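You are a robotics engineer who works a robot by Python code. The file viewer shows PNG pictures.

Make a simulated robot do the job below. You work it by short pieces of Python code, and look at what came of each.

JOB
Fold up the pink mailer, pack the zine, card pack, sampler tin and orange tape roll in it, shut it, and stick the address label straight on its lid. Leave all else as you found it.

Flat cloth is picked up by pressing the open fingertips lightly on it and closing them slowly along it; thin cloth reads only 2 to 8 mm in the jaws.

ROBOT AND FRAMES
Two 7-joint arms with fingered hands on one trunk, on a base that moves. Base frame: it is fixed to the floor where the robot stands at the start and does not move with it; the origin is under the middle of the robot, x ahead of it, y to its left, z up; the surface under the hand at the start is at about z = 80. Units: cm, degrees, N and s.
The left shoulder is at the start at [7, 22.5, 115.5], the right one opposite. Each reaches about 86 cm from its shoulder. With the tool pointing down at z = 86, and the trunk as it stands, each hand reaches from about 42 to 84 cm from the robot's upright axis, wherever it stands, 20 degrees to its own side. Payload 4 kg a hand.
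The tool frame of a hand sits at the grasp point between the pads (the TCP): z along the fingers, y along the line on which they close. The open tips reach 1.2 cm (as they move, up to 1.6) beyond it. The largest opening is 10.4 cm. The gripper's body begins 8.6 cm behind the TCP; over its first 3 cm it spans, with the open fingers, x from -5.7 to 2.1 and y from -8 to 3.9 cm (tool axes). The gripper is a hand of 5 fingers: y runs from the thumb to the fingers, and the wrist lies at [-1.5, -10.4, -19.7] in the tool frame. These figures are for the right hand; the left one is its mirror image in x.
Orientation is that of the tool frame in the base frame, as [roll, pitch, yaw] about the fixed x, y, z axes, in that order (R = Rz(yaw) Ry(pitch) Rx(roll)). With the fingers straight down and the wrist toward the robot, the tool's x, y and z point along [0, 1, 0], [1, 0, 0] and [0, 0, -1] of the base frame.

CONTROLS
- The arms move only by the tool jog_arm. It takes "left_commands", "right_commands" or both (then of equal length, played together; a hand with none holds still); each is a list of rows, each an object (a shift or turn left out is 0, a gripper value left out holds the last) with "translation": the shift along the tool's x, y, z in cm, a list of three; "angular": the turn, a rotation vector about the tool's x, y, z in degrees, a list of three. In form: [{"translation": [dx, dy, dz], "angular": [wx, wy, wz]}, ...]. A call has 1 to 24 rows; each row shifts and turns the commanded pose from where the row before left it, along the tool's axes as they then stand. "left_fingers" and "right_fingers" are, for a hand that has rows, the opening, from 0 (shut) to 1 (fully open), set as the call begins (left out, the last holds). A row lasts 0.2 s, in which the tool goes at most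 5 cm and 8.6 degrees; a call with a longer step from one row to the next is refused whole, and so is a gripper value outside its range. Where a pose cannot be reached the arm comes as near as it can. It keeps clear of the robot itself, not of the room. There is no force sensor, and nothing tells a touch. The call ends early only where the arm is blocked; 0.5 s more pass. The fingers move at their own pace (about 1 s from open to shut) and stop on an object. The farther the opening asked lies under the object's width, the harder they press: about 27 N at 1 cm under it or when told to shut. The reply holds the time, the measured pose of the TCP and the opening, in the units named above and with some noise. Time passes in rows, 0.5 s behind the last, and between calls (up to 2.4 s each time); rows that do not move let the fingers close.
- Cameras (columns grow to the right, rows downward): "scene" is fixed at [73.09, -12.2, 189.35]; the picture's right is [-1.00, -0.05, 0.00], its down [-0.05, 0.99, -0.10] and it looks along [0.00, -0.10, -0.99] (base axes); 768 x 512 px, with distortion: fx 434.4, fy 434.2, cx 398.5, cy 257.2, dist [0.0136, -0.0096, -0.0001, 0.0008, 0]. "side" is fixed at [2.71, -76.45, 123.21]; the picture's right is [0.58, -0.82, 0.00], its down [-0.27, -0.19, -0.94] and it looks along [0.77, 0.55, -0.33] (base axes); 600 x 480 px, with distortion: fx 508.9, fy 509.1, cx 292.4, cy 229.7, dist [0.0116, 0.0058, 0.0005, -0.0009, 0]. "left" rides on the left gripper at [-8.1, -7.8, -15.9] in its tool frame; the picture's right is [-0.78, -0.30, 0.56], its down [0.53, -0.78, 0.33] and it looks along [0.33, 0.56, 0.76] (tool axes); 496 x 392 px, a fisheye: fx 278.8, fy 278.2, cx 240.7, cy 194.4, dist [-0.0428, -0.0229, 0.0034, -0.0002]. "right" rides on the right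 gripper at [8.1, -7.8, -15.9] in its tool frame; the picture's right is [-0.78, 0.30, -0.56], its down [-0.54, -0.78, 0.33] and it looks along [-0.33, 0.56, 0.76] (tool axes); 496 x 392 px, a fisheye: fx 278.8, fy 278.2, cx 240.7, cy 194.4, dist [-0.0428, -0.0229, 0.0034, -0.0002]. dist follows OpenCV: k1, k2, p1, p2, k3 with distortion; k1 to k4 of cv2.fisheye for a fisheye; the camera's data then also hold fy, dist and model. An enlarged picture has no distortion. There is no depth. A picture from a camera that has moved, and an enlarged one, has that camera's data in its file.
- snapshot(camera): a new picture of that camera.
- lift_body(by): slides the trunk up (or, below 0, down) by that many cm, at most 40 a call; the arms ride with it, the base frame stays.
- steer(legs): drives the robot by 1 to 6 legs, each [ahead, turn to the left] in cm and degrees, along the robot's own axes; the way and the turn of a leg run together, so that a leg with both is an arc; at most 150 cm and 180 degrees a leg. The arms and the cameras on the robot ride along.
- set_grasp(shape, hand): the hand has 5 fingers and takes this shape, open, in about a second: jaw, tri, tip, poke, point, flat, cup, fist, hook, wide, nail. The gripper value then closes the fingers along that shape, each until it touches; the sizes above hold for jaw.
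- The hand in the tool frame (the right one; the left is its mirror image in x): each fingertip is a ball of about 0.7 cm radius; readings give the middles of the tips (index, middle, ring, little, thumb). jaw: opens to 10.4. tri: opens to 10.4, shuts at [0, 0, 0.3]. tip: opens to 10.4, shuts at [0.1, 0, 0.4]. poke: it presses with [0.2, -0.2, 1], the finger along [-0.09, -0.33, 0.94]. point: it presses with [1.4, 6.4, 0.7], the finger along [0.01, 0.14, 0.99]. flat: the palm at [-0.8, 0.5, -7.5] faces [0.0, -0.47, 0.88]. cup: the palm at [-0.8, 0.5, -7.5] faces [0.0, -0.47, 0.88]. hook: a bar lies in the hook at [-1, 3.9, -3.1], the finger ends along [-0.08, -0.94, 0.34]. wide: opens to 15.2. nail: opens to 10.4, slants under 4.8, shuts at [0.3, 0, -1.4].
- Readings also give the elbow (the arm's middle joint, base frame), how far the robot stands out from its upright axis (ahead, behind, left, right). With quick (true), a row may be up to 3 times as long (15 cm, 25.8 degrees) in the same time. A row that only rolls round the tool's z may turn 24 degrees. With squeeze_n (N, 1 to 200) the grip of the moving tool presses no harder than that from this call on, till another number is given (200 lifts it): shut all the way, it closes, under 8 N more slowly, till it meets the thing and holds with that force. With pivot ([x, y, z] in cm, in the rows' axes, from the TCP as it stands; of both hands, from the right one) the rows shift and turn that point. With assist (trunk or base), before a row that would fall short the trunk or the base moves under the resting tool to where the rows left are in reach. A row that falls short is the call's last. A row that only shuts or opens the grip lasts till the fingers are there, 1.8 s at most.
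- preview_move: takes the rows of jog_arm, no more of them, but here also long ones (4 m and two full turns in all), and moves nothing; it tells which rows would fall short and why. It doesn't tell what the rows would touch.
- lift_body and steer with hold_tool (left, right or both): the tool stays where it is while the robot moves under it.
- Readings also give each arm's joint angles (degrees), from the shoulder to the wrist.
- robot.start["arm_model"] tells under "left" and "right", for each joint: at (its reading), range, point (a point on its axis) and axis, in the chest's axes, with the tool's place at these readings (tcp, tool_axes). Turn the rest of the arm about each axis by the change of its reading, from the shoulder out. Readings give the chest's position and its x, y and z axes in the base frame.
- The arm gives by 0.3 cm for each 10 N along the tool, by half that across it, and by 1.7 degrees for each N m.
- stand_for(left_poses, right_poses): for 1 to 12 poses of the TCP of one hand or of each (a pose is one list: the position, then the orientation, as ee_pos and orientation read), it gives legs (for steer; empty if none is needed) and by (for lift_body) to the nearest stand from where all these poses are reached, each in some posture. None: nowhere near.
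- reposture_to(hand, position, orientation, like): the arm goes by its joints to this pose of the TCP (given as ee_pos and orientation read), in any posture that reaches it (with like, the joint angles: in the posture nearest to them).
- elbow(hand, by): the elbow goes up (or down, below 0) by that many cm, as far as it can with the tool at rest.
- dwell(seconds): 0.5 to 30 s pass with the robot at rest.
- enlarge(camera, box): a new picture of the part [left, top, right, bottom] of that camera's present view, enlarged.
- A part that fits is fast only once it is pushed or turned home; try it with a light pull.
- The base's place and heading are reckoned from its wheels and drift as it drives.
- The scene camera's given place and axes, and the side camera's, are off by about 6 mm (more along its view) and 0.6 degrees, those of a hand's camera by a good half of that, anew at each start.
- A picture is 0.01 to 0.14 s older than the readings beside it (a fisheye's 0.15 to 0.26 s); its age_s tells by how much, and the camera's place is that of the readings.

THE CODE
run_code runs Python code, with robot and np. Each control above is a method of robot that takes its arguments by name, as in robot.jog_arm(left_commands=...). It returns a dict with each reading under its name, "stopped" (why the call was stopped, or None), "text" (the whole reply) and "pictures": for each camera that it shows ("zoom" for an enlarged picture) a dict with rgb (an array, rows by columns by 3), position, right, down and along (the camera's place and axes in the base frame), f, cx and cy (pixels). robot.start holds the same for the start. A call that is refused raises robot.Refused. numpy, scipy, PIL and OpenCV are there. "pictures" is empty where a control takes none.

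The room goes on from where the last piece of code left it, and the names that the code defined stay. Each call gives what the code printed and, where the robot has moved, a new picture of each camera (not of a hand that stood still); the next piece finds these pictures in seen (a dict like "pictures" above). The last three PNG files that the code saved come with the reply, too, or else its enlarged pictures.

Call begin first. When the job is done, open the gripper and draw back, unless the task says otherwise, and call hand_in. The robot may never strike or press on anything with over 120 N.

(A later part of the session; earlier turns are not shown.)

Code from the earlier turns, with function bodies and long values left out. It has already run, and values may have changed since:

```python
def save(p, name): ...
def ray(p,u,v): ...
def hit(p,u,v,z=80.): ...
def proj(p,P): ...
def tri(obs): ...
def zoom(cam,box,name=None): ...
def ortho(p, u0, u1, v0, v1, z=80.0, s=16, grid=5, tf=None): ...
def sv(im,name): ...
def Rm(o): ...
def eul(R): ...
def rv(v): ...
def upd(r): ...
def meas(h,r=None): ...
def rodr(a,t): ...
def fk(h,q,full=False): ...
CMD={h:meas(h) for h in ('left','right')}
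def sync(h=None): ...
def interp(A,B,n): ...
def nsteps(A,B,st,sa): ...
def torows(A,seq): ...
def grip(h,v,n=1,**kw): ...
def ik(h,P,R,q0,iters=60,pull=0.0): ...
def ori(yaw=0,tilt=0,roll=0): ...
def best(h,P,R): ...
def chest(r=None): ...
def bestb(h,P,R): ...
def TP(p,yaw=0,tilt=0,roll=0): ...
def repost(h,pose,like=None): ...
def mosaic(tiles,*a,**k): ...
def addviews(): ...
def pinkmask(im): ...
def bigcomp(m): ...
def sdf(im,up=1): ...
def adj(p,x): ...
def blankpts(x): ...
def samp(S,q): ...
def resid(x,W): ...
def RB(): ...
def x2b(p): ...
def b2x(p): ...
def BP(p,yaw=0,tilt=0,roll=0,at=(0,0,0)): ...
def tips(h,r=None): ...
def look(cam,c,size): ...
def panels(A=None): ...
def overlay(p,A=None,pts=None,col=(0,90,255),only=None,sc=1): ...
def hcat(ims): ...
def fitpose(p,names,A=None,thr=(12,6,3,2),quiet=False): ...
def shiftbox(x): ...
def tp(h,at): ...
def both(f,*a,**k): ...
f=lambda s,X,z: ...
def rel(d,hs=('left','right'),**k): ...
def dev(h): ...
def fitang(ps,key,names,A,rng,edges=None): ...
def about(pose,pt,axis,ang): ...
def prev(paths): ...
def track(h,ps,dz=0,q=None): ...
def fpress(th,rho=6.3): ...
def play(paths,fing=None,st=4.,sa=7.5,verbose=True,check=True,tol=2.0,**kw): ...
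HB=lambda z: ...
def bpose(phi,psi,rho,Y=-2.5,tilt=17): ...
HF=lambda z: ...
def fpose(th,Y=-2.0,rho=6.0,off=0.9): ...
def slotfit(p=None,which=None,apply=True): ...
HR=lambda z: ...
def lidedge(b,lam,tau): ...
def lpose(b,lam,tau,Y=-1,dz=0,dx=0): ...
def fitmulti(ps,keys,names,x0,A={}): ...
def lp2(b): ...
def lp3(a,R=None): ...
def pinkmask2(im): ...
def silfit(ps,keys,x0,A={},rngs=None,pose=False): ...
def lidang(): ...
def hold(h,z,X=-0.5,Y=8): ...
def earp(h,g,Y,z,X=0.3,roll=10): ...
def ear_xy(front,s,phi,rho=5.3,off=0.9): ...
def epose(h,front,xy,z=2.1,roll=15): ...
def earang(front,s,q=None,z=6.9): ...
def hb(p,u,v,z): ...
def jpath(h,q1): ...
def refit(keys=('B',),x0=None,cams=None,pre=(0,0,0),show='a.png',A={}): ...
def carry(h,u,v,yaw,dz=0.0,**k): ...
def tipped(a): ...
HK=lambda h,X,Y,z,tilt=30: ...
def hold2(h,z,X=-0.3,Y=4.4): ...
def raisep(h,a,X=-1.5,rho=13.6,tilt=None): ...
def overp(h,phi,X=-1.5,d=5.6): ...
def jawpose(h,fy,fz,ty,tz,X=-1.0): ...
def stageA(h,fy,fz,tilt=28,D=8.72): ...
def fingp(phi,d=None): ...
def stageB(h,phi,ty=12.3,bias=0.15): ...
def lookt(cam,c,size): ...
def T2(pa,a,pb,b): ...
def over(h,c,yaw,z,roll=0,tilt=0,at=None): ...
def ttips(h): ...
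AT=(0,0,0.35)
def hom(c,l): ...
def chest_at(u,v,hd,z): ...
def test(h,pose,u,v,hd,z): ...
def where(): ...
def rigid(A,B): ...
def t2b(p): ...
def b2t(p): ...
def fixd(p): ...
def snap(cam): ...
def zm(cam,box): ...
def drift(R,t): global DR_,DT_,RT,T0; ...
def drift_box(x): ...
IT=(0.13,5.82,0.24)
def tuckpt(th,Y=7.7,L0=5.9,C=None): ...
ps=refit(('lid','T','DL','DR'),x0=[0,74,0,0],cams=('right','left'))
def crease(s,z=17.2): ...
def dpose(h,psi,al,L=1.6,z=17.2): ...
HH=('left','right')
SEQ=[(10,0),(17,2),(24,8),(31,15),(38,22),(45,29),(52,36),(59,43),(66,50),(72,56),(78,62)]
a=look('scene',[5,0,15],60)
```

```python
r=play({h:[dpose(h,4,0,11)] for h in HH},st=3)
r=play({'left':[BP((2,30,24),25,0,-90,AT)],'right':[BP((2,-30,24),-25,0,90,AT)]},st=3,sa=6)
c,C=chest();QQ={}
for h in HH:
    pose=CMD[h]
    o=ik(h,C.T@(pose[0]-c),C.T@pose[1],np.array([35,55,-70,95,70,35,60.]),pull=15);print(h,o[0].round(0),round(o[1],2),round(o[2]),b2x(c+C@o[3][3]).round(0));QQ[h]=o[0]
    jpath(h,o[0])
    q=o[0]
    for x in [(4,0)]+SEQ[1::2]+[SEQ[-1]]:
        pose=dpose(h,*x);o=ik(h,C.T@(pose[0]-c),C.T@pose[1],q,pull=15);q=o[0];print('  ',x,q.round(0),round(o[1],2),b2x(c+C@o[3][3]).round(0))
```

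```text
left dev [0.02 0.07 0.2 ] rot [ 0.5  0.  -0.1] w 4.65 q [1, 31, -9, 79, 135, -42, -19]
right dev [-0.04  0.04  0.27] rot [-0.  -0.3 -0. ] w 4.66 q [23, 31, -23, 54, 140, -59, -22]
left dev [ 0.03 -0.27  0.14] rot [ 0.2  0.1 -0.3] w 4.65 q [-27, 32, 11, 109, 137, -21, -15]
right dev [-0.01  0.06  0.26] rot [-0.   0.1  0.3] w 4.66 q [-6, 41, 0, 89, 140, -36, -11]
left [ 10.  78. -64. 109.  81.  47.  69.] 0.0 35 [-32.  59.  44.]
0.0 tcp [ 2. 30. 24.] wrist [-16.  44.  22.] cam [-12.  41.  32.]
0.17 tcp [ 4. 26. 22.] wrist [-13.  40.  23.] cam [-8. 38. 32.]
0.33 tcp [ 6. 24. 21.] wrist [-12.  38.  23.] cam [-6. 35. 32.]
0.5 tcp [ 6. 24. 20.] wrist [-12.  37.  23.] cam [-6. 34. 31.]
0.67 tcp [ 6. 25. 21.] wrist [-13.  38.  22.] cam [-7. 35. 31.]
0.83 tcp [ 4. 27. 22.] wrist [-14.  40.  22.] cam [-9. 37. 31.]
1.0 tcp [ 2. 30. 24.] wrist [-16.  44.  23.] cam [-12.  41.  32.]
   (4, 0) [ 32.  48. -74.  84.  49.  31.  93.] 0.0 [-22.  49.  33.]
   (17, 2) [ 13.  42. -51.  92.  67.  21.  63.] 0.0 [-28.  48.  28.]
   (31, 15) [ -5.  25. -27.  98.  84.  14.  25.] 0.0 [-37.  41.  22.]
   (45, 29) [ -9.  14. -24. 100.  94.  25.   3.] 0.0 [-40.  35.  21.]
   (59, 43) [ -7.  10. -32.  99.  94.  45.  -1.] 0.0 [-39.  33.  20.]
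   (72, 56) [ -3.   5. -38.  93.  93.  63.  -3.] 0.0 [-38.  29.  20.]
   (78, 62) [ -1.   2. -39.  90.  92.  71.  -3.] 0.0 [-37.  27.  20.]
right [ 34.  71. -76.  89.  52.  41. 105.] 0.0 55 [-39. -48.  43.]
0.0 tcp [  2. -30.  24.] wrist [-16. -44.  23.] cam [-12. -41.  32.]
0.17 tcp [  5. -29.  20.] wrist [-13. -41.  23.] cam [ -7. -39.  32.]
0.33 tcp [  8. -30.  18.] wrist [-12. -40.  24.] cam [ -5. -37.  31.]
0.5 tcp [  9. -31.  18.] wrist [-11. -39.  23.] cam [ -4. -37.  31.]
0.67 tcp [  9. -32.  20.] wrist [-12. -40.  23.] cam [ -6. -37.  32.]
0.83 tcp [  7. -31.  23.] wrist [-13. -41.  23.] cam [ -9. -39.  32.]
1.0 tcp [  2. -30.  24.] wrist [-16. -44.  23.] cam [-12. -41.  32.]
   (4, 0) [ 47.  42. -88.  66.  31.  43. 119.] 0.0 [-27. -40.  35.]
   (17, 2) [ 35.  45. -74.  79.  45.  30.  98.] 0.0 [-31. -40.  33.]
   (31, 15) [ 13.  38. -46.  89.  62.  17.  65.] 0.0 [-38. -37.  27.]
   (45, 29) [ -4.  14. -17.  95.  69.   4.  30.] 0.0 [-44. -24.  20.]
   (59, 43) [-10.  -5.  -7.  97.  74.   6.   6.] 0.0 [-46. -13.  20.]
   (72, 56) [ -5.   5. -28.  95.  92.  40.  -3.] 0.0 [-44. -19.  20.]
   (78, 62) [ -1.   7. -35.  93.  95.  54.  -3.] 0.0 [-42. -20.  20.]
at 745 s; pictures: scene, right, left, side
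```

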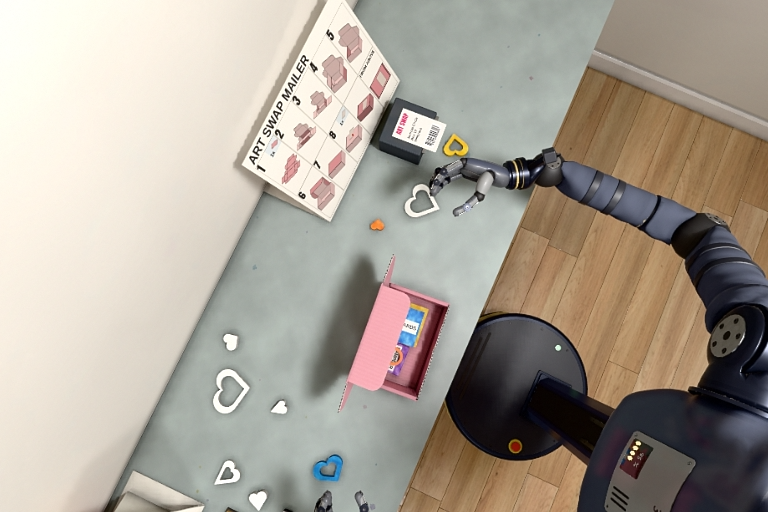

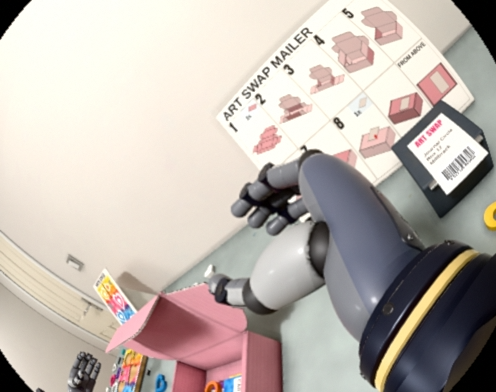

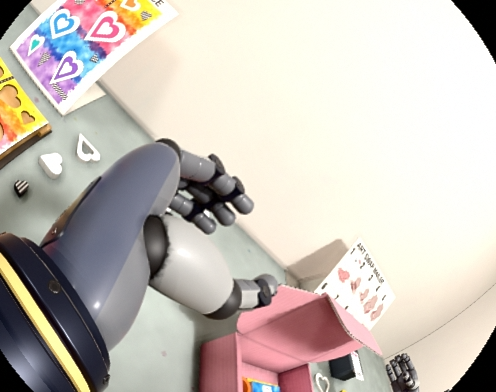

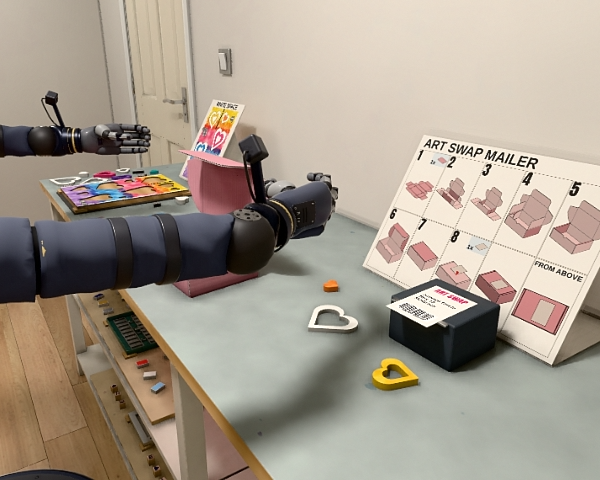

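```python
for h in HH: repost(h,CMD[h],like=QQ[h])
r=play({h:[dpose(h,4,0,11)] for h in HH},st=3,sa=6)
r=play({h:[dpose(h,4,0)] for h in HH},st=2)
prev({h:[dpose(h,*x) for x in SEQ] for h in HH})
print(b2x(r['left_elbow']),b2x(r['right_elbow']))
```

```text
code134:1: UserWarning: Gimbal lock detected. Setting third angle to zero since it is not possible to uniquely determine all angles.
  for h in HH: repost(h,CMD[h],like=QQ[h])
left q [7.2, 77.7, -60.5, 108.6, 81.2, 46.0, 69.1] elbow(t) [ 29.42  79.   124.25] err [ 2.06  0.36 -0.07]
right q [32.1, 71.0, -73.6, 88.9, 50.5, 40.2, 105.2] elbow(t) [ 31.97 -28.74 122.33] err [ 1.97  0.29 -0.04]
left dev [ 0.34 -0.11 -0.05] rot [-0.1 -0.2  0.1] w 4.65 q [31, 56, -74, 78, 39, 41, 108]
right dev [ 0.35 -0.14 -0.  ] rot [ 0.1 -0.  -0.2] w 4.66 q [48, 44, -87, 52, 24, 57, 130]
left dev [ 0.03 -0.16  0.1 ] rot [-0.1 -0.3 -0. ] w 4.65 q [30, 47, -70, 83, 46, 30, 95]
right dev [ 0.27 -0.1   0.21] rot [ 0.1 -0.  -0.2] w 4.66 q [44, 41, -83, 66, 26, 42, 122]
every row is in reach
left fingertips at the last pose, as now bent (base frame): [[79.5, 9.3, 98.1], [79.4, 9.4, 96.4], [79.1, 9.8, 94.9], [78.1, 10.7, 93.4], [76.5, 4.0, 97.2]]
right fingertips at the last pose, as now bent (base frame): [[71.9, -17.7, 98.1], [71.8, -17.7, 96.4], [71.3, -17.8, 94.8], [70.0, -18.0, 93.3], [72.2, -11.6, 97.2]]
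[-22.83  48.9   32.49] [-26.99 -39.52  34.49]
at 756 s; pictures: scene, right, left, side
```

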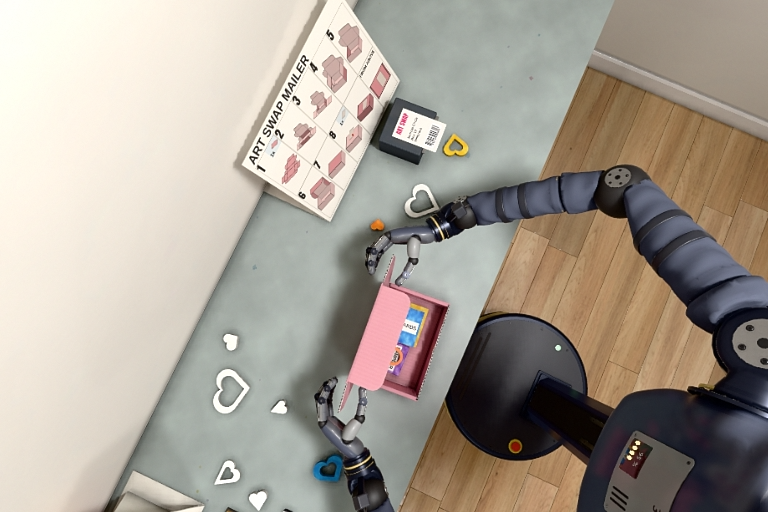

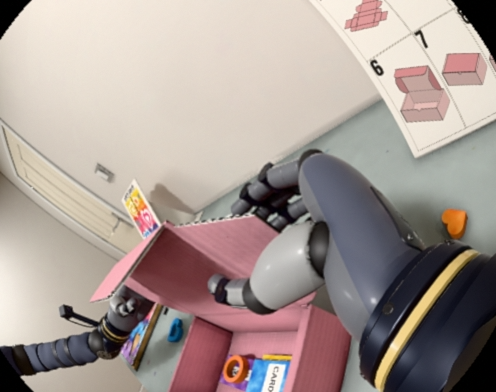

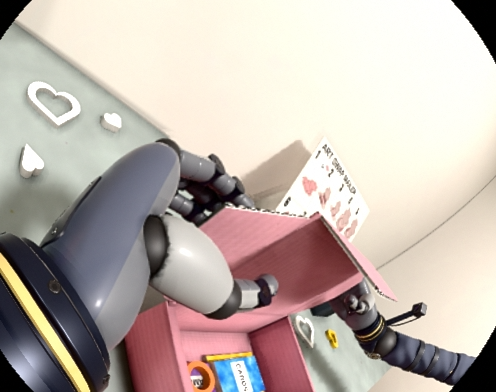

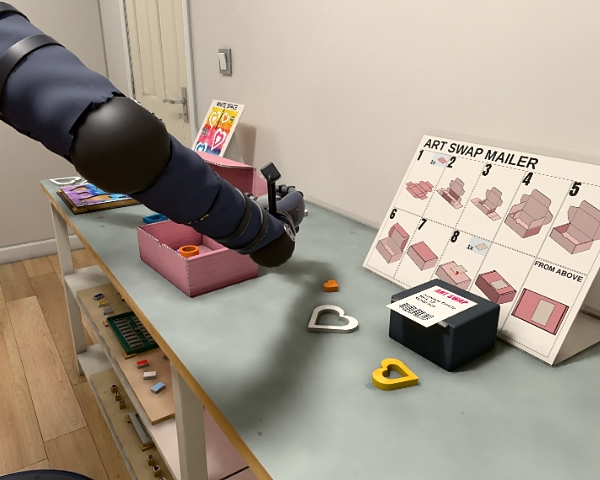

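```python
r=play({h:[CMD[h]]*8 for h in HH},fing={'left':0,'right':0},squeeze_n=15)
print(r['left_fingertips'],r['right_fingertips'])
r=play({h:[dpose(h,*x) for x in SEQ[:5]] for h in HH},sa=3.6)
print(r['left_fingertips'],r['right_fingertips'])
a=look('scene',[5,0,15],50);sv(overlay(a,{'DL':22,'DR':22},pts=np.r_[tips('left'),tips('right')]),'a.png')
```

```text
left dev [ 0.02 -0.19  0.08] rot [-0.1 -0.4 -0.1] w 0.02 q [30, 47, -70, 83, 46, 30, 95]
right dev [ 0.32 -0.08  0.13] rot [-0.   0.2 -0.1] w 0.0 q [45, 41, -83, 66, 26, 42, 122]
[[-0.66, 0.55, 0.26], [1.14, 0.47, 0.44], [2.67, 0.43, 0.03], [4.32, 0.29, -1.19], [0.06, -0.74, 0.24]] [[1.25, 0.03, 0.28], [-1.04, 0.3, 0.21], [-2.65, 0.03, 0.01], [-4.32, 0.22, -1.23], [0.19, -1.21, 0.29]]
left dev [0.09 0.06 0.1 ] rot [ 0.2 -0.1 -0.4] w 0.02 q [-12, 6, -12, 100, 70, 4, 22]
right dev [ 0.16 -0.09 -0.02] rot [0.4 0.2 0.1] w 0.0 q [2, 25, -27, 92, 52, 7, 60]
[[-0.69, 0.72, 0.42], [1.14, 0.47, 0.44], [2.87, 0.3, -0.04], [4.31, 0.39, -1.24], [-0.09, -0.7, 0.36]] [[0.54, 0.4, 0.54], [-0.99, 0.25, 0.15], [-2.67, 0.08, 0.06], [-4.2, 0.24, -1.16], [0.13, -0.87, 0.13]]
at 763 s; pictures: scene, right, left, side, a.png
```

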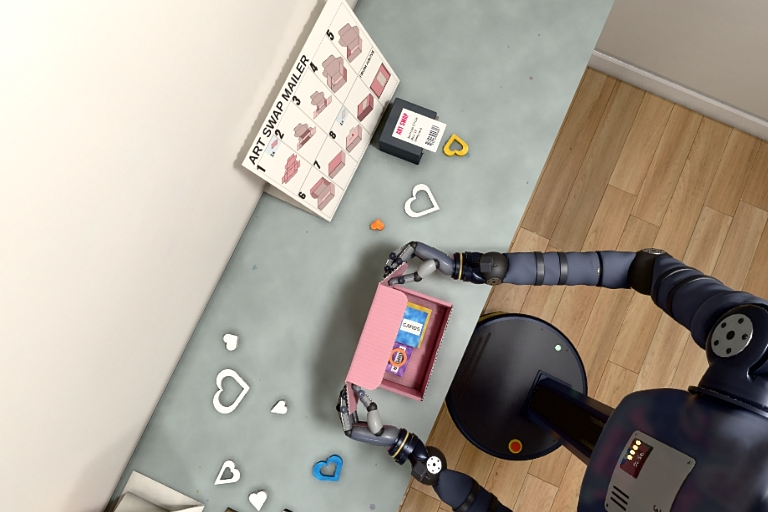

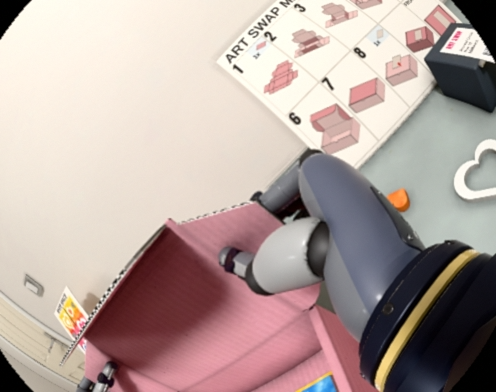

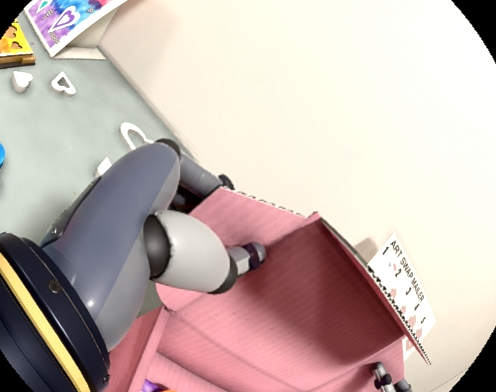

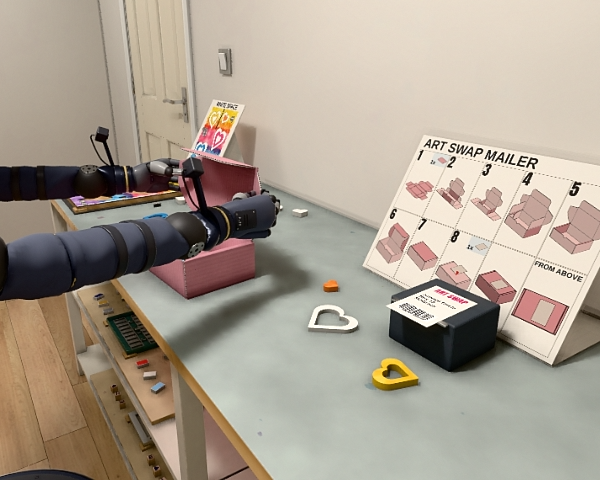

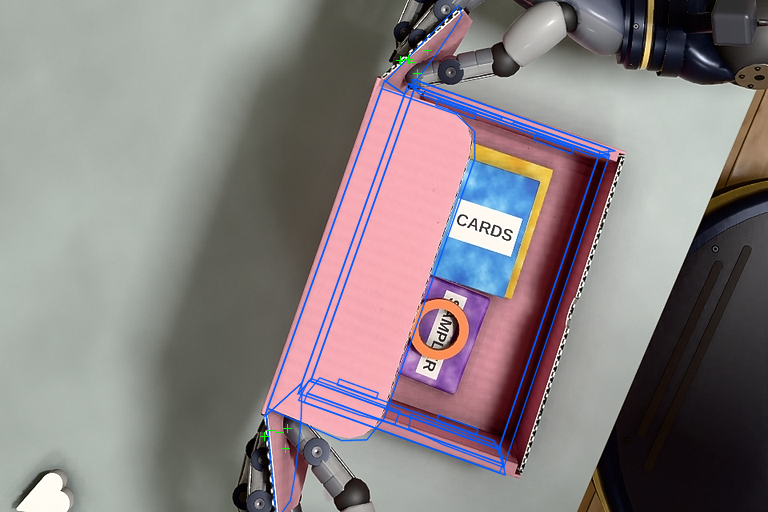

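```python
prev({h:[dpose(h,*x) for x in SEQ[5:]] for h in HH})
print(b2x(r['left_elbow']),b2x(r['right_elbow']))
a=look('side',[0,-5,6],40);sv(overlay(a,{'DL':22,'DR':22}),'a.png')
```

```text
every row is in reach
left fingertips at the last pose, as now bent (base frame): [[78.4, 7.3, 98.1], [78.2, 7.2, 96.3], [77.7, 7.4, 94.6], [76.7, 8.2, 93.2], [77.6, 6.2, 97.3]]
right fingertips at the last pose, as now bent (base frame): [[72.1, -15.0, 97.7], [71.8, -15.0, 96.4], [71.5, -14.9, 94.7], [70.2, -15.0, 93.3], [72.0, -13.7, 97.3]]
[-41.95  31.27  20.16] [-42.23 -30.43  22.47]
at 763 s; pictures: scene, side, a.png
```

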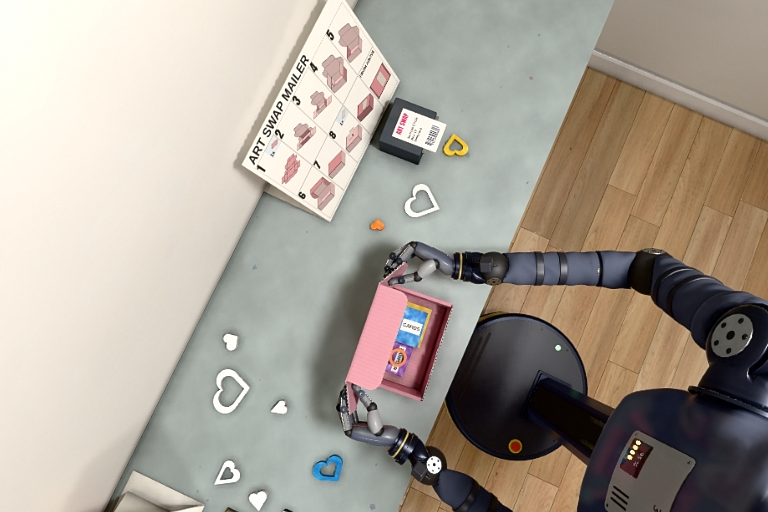

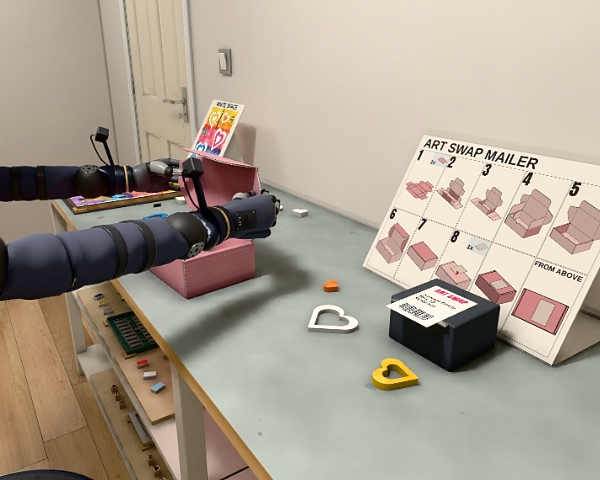

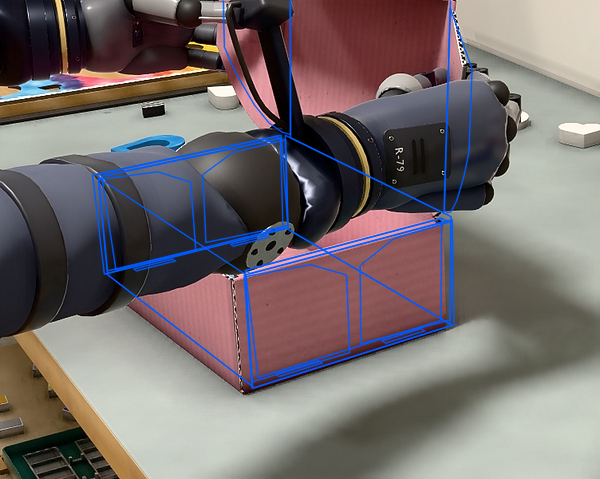

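```python
r=play({h:[dpose(h,*x) for x in [(45,31),(52,38),(59,45),(66,52),(72,58),(76,62)]] for h in HH},sa=3.6)
print(r['left_fingertips'],r['right_fingertips'],b2x(r['left_elbow']),b2x(r['right_elbow']))
a=look('scene',[2,0,15],55);sv(overlay(a,{'DL':62,'DR':62},pts=np.r_[tips('left'),tips('right')]),'a.png')
```

```text
left dev [-0.15  0.05  0.07] rot [ 0.5 -0.1 -0.4] w 0.02 q [9, 13, -55, 91, 105, 83, -1]
right dev [ 0.11 -0.09  0.24] rot [ 0.1 -0.   0. ] w 0.0 q [5, 15, -45, 94, 104, 61, -1]
[[-0.55, 0.58, 0.37], [1.1, 0.45, 0.32], [2.8, 0.37, -0.03], [4.31, 0.39, -1.24], [-0.08, -0.66, 0.25]] [[0.23, 0.39, 0.46], [-1.03, 0.44, 0.3], [-2.68, 0.21, -0.02], [-4.31, 0.29, -1.31], [-0.11, -0.91, 0.21]] [-30.8   32.79  20.4 ] [-39.82 -24.86  20.83]
at 768 s; pictures: scene, right, left, side, a.png
```

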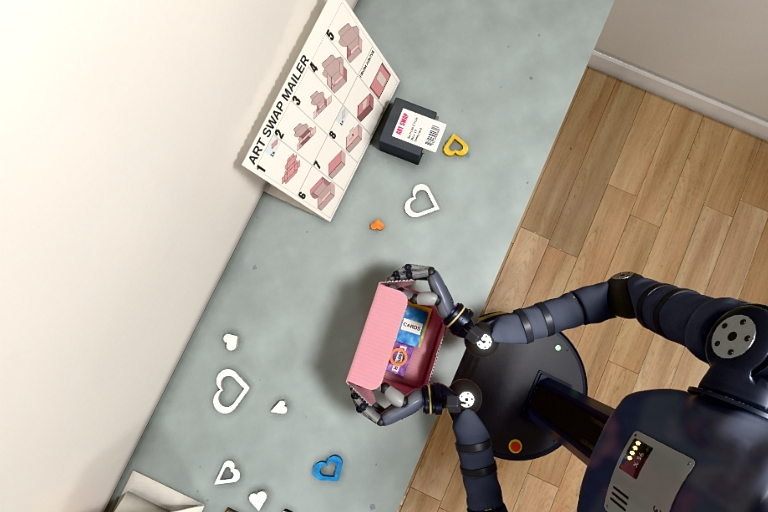

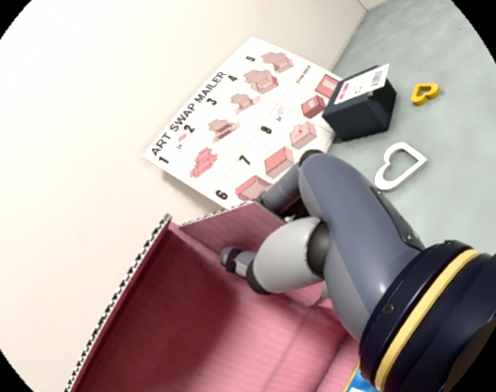

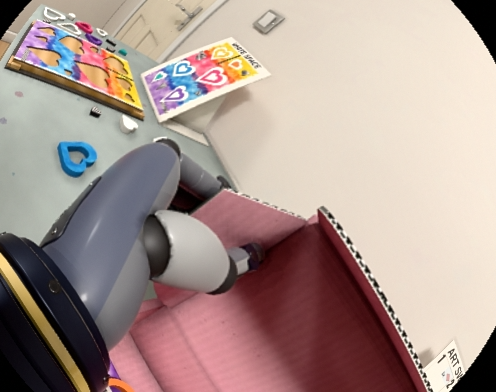

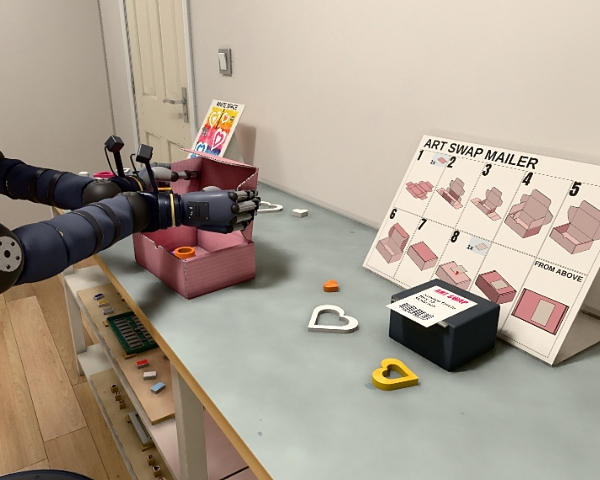

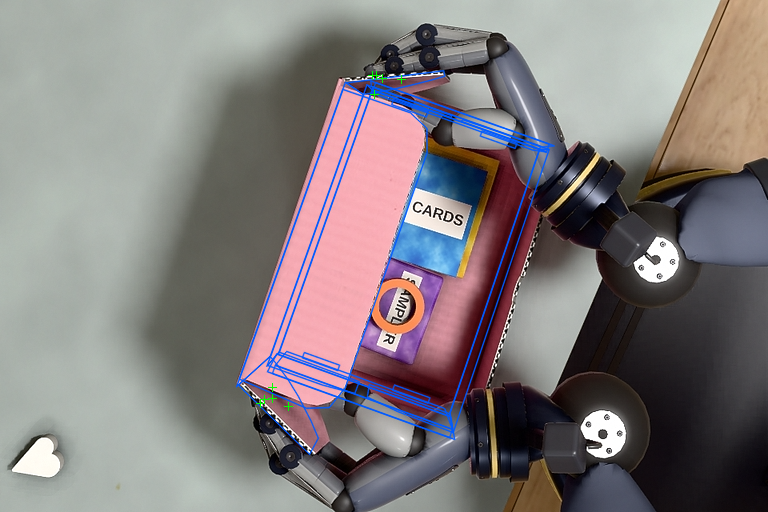

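```python
r=play({h:[dpose(h,*x) for x in [(79,65),(82,68),(82,68)]] for h in HH},sa=3.6)
r=play({h:[dpose(h,*x) for x in [(74,62),(66,56),(58,50),(50,44)]] for h in HH},sa=4.5)
r=play({h:[CMD[h]]*5 for h in HH},fing={'left':0.42,'right':0.42},squeeze_n=200)
a=look('scene',[2,0,15],55);sv(overlay(a,{'DL':42,'DR':42},pts=np.r_[tips('left'),tips('right')]),'a.png')
```

```text
left dev [-0.08  0.09  0.16] rot [ 0.1 -0.1 -2.1] w 0.02 q [9, 10, -54, 89, 104, 86, -2]
right dev [ 0.03 -0.22  0.09] rot [0.1 0.1 0.2] w 0.0 q [5, 11, -45, 91, 102, 67, -2]
left dev [-0.14 -0.06  0.15] rot [-0.1  0.  -2. ] w 0.02 q [10, 33, -58, 101, 110, 57, 10]
right dev [ 0.05 -0.05  0.16] rot [ 0.3  0.1 -0.1] w 0.0 q [9, 33, -48, 96, 105, 36, 15]
left dev [-0.01 -0.03  0.15] rot [-0.1  0.1 -1.9] w 4.3 q [10, 33, -58, 101, 110, 57, 10]
right dev [ 0.19 -0.14  0.04] rot [ 0.2  0.2 -0.1] w 4.26 q [9, 32, -48, 96, 105, 36, 15]
at 774 s; pictures: scene, right, left, side, a.png
```

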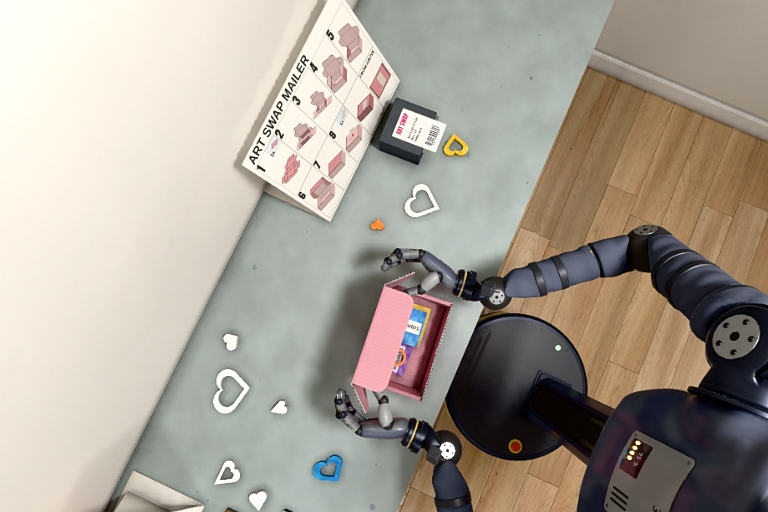

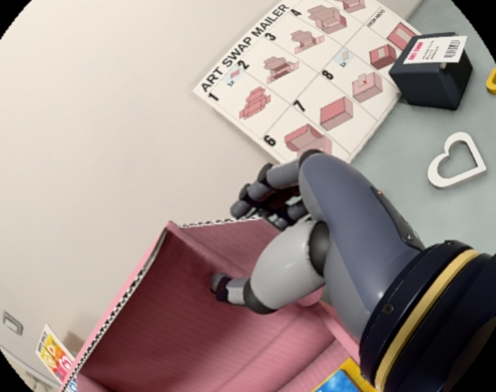

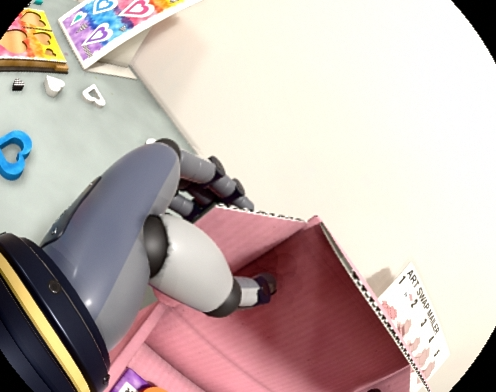

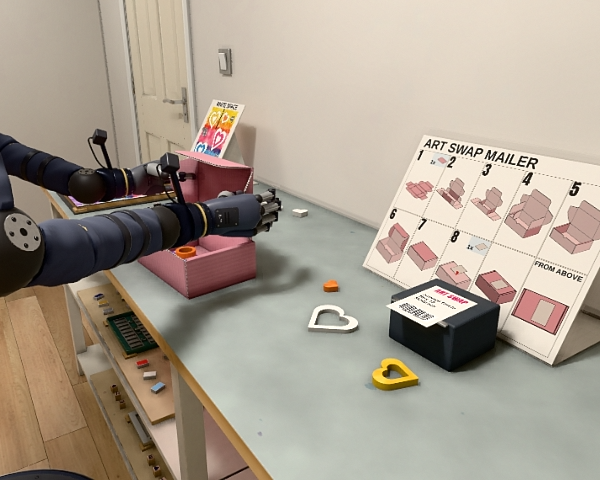

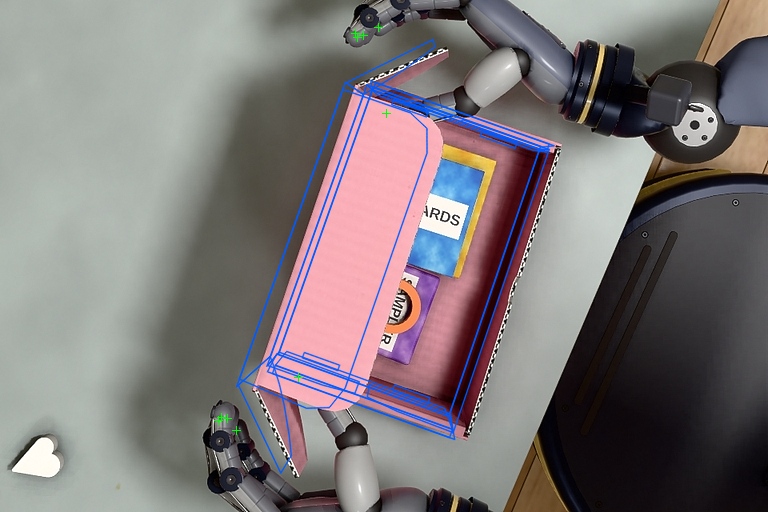

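```python
sync()
r=play({h:[dpose(h,48,45,5),dpose(h,45,45,11)] for h in HH},st=2.5)
r=play({'left':[BP((-2,22,19),35,0,-90,AT)],'right':[BP((-2,-22,19),-35,0,90,AT)]},st=3,sa=6)
ps=refit(('lid','T','DL','DR'),x0=[-1,75,43,43],pre=(-1,0,0),cams=('right','left'))
```

```text
left dev [ 0.07  0.15 -0.06] rot [-0.1 -0.  -0. ] w 4.3 q [1, 48, -59, 111, 104, 59, 21]
right dev [-0.03  0.11  0.18] rot [-0.2  0.1  0.1] w 4.26 q [0, 49, -46, 104, 93, 34, 35]
left dev [-0.02  0.03  0.  ] rot [-0.1 -0.1 -0.3] w 4.3 q [-1, 61, -60, 112, 93, 54, 40]
right dev [-0.03  0.03  0.08] rot [ 0.2 -0.2  0.1] w 4.25 q [3, 61, -51, 101, 71, 36, 68]
{'lid': -1.1, 'T': 82.9, 'DL': 43.9, 'DR': 49.1} [65.92 22.78 79.95] -15.0
at 777 s; pictures: scene, right, left, side, a.png
```

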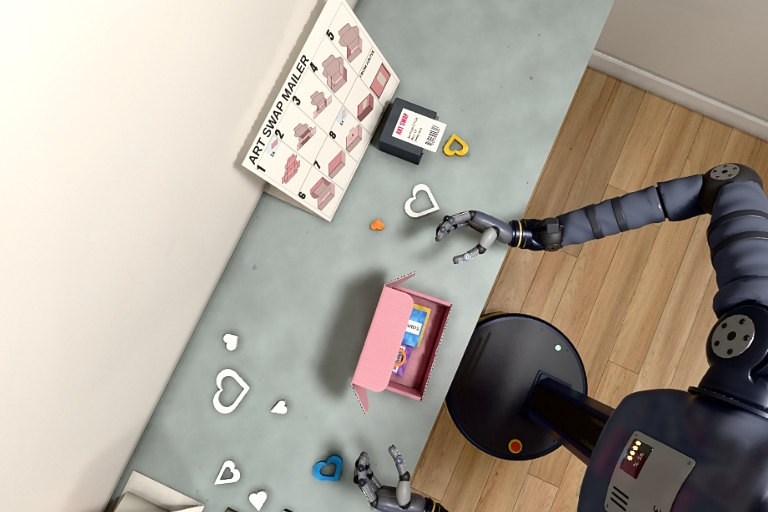

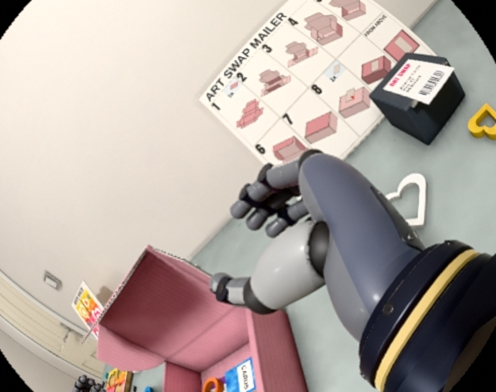

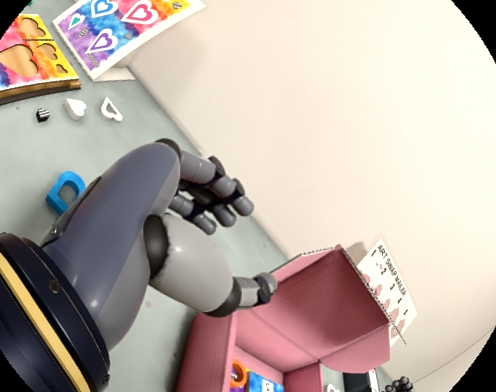

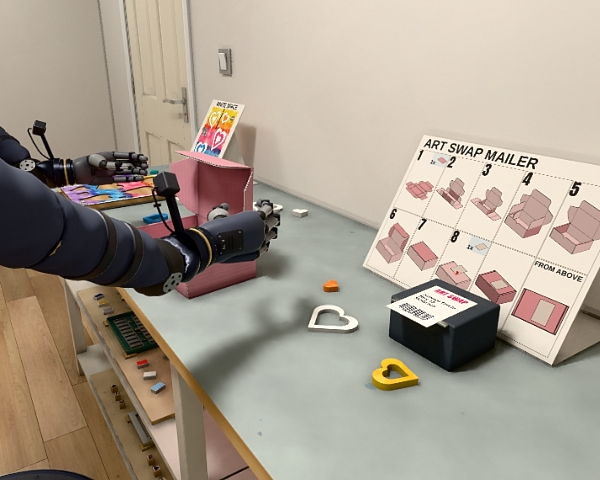

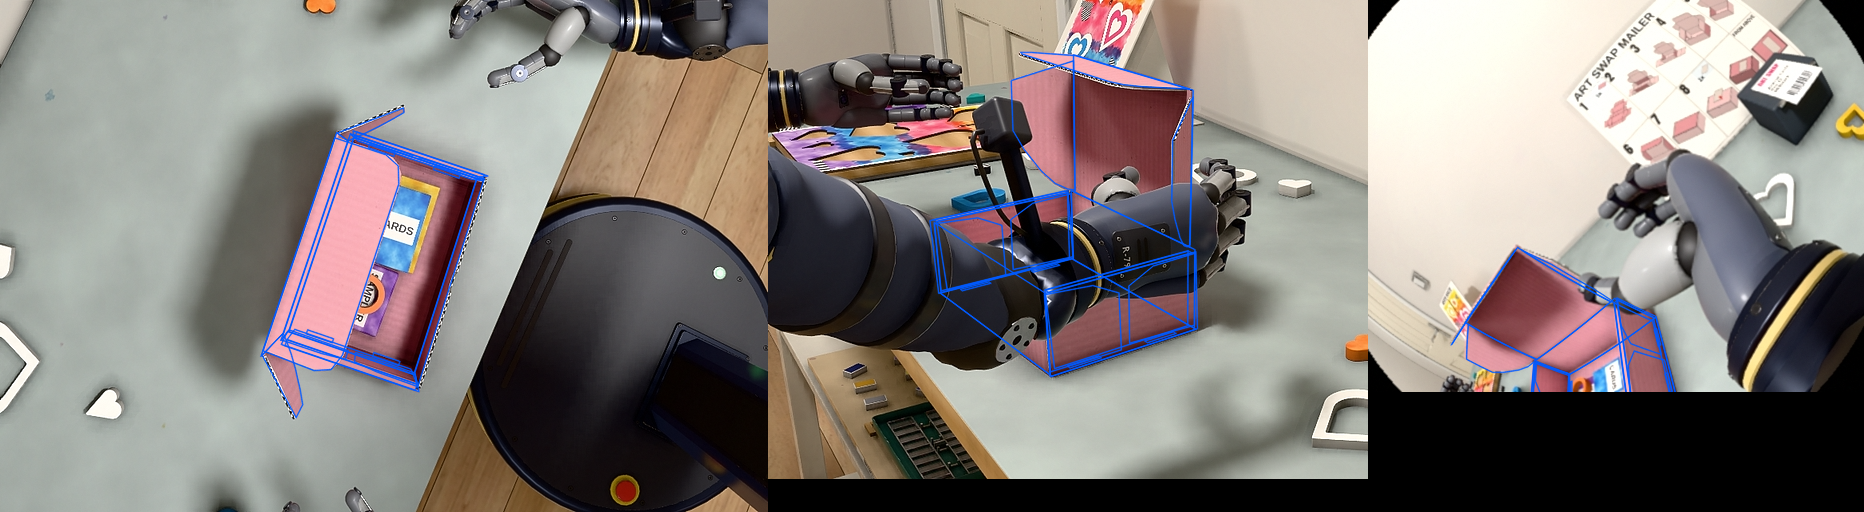

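```python
def dpush(h,al,L=None,off=0.83,psi=20,z=16.0):
    s=1 if h=='left' else -1;c,d=crease(s,z)
    if L is None: L=5.5-0.6*np.radians(max(al-45,0))
    R=RB()@rv(d*s*psi)@ori(0,0,-90*s);p=c+rv(d*s*al)@np.array([off,s*L,0])
    return (x2b(p)-R@np.array([1.1*s,4.85,0.4]),R)
r=play({h:[dpush(h,45,11,3.5),dpush(h,45,5.5,2.2)] for h in HH},fing={'left':0.8,'right':0.8},st=2.5,sa=6)
print(r['left_fingertips'],r['right_fingertips'])
prev({h:[dpush(h,a) for a in (45,60,75,90,100,110)] for h in HH})
a=look('scene',[2,0,15],55);sv(overlay(a,pts=np.r_[tips('left'),tips('right')]),'a.png')
```

```text
left dev [-0.    0.08 -0.04] rot [-0.1 -0.2  0.1] w 8.46 q [10, 53, -64, 105, 86, 39, 45]
right dev [-0.09 -0.12  0.02] rot [ 0.1 -0.1  0.3] w 8.23 q [20, 54, -64, 92, 48, 30, 90]
[[-0.67, 4.84, 0.4], [1.04, 4.9, 0.41], [2.65, 4.91, -0.01], [4.2, 4.95, -1.47], [-0.01, -5.03, 0.28]] [[0.66, 4.75, 0.4], [-1.09, 4.92, 0.44], [-2.74, 4.89, 0.1], [-4.31, 4.87, -1.56], [-0.05, -5.04, 0.3]]
every row is in reach
left fingertips at the last pose, as now bent (base frame): [[73.3, 6.3, 97.9], [73.4, 6.4, 96.2], [73.4, 6.8, 94.7], [73.3, 8.3, 93.2], [63.5, 5.6, 97.3]]
right fingertips at the last pose, as now bent (base frame): [[68.4, -11.8, 98.0], [68.4, -11.9, 96.3], [68.2, -12.2, 94.6], [67.3, -13.5, 93.2], [60.3, -6.3, 97.4]]
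at 778 s; pictures: scene, right, left, side, a.png
```

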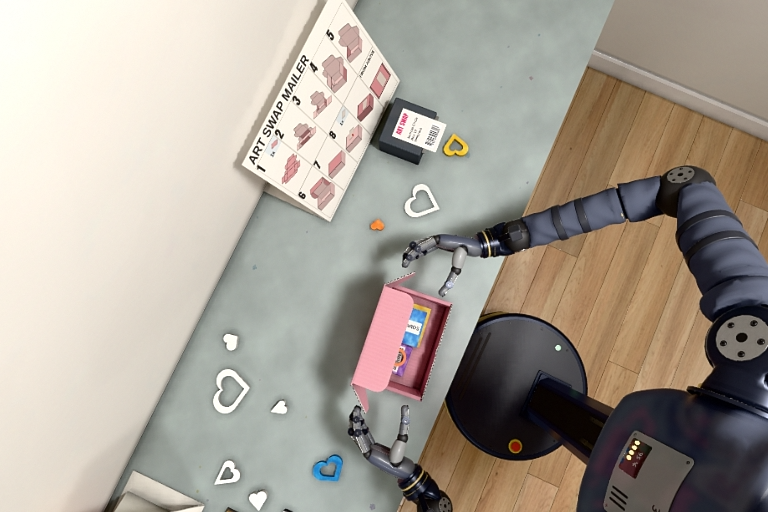

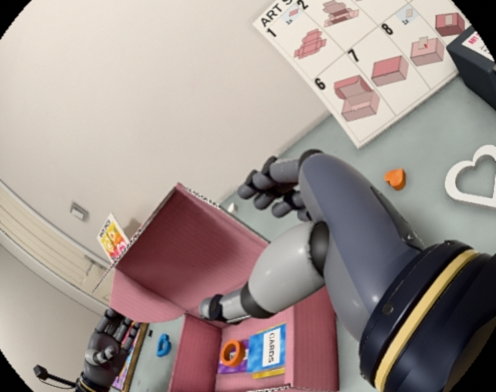

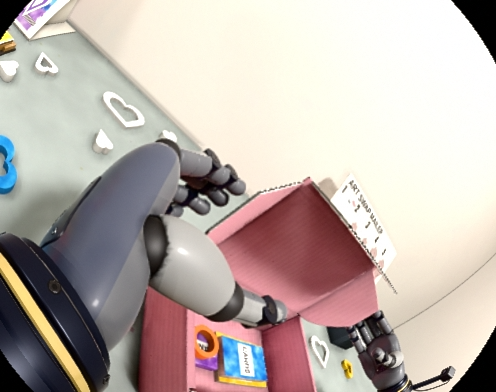

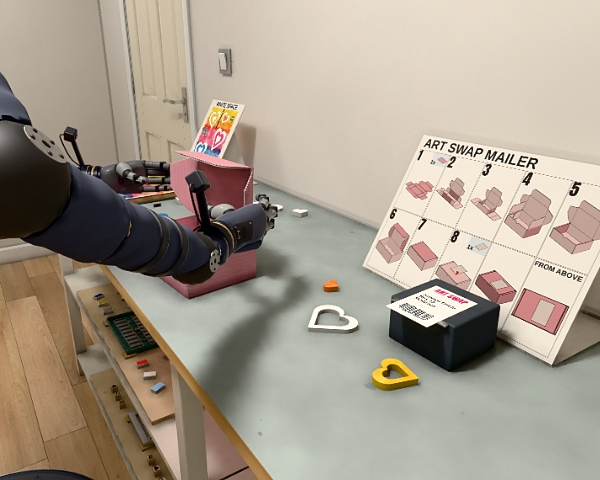

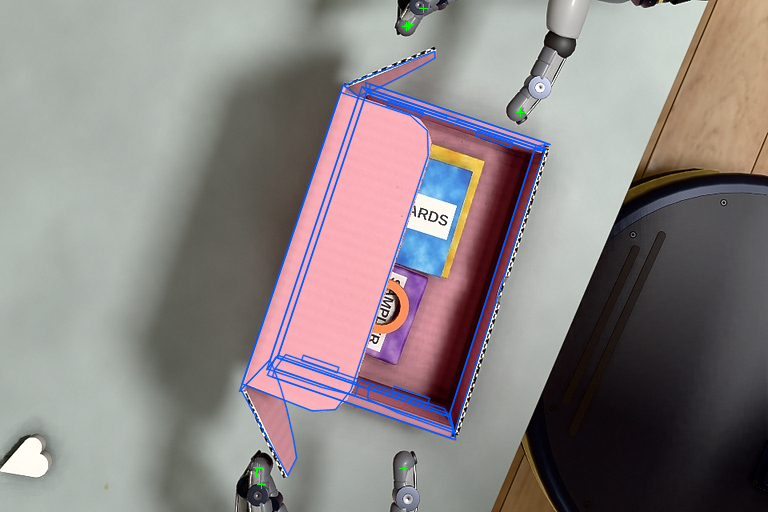

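```python
AL=[41,46,52,58,64,70,75,80,85];AR=[46,50,55,60,65,70,75,80,85]
r=play({'left':[dpush('left',a) for a in AL],'right':[dpush('right',a) for a in AR]},st=0.8)
a=look('scene',[2,0,15],55);sv(overlay(a,{'DL':85,'DR':85},pts=np.r_[tips('left'),tips('right')]),'a.png')
```

```text
left dev [ 0.09 -0.07 -0.15] rot [-0.1 -0.2 -0.1] w 8.5 q [7, 48, -64, 108, 90, 39, 34]
right dev [-0.02  0.07  0.05] rot [ 0.1 -0.  -0. ] w 8.39 q [12, 51, -58, 99, 52, 26, 78]
at 781 s; pictures: scene, right, left, side, a.png
```

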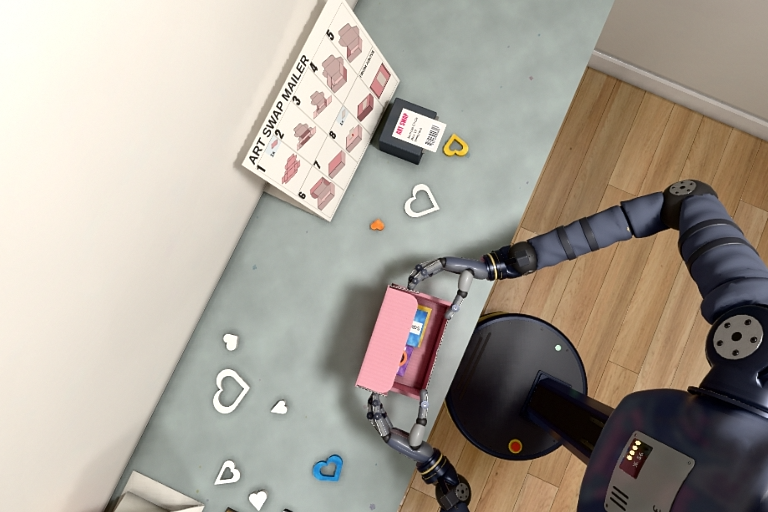

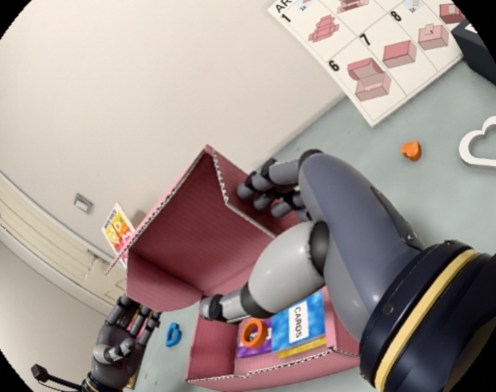

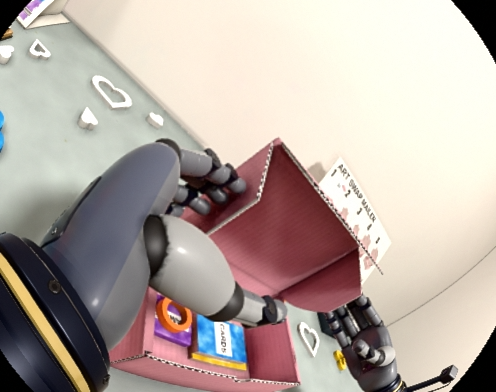

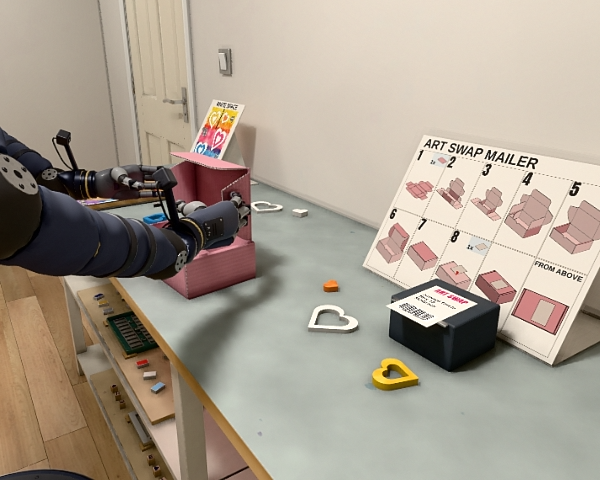

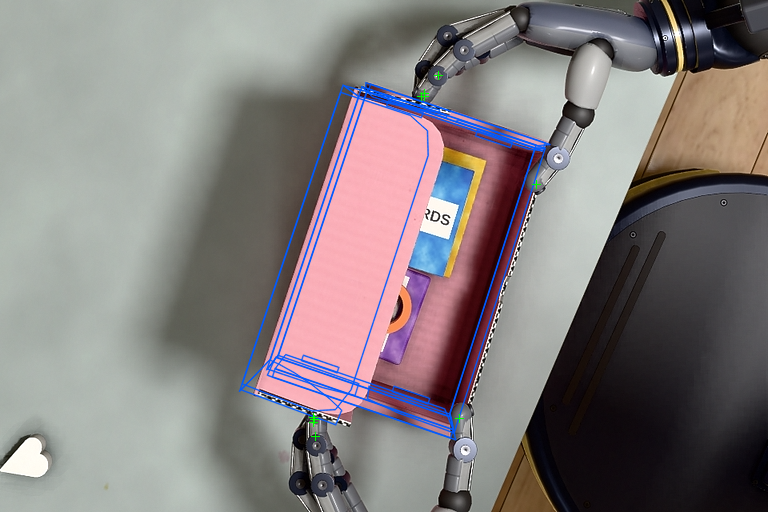

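```python
ps=refit(('lid','T','DL','DR'),x0=[2,82,85,85],pre=(-0.2,0,0),cams=('right','left'))
for h,s in (('left',1),('right',-1)):
    c,d=crease(s,16.0);t=tips(h)[1]-c;print(h,t.round(2))
```

```text
{'lid': 1.4, 'T': 83.4, 'DL': 88.7, 'DR': 83.5} [65.8  22.66 79.95] -15.1
left [-4.35  1.3   0.28]
right [-4.41 -1.08  0.42]
at 781 s; pictures: a.png
```

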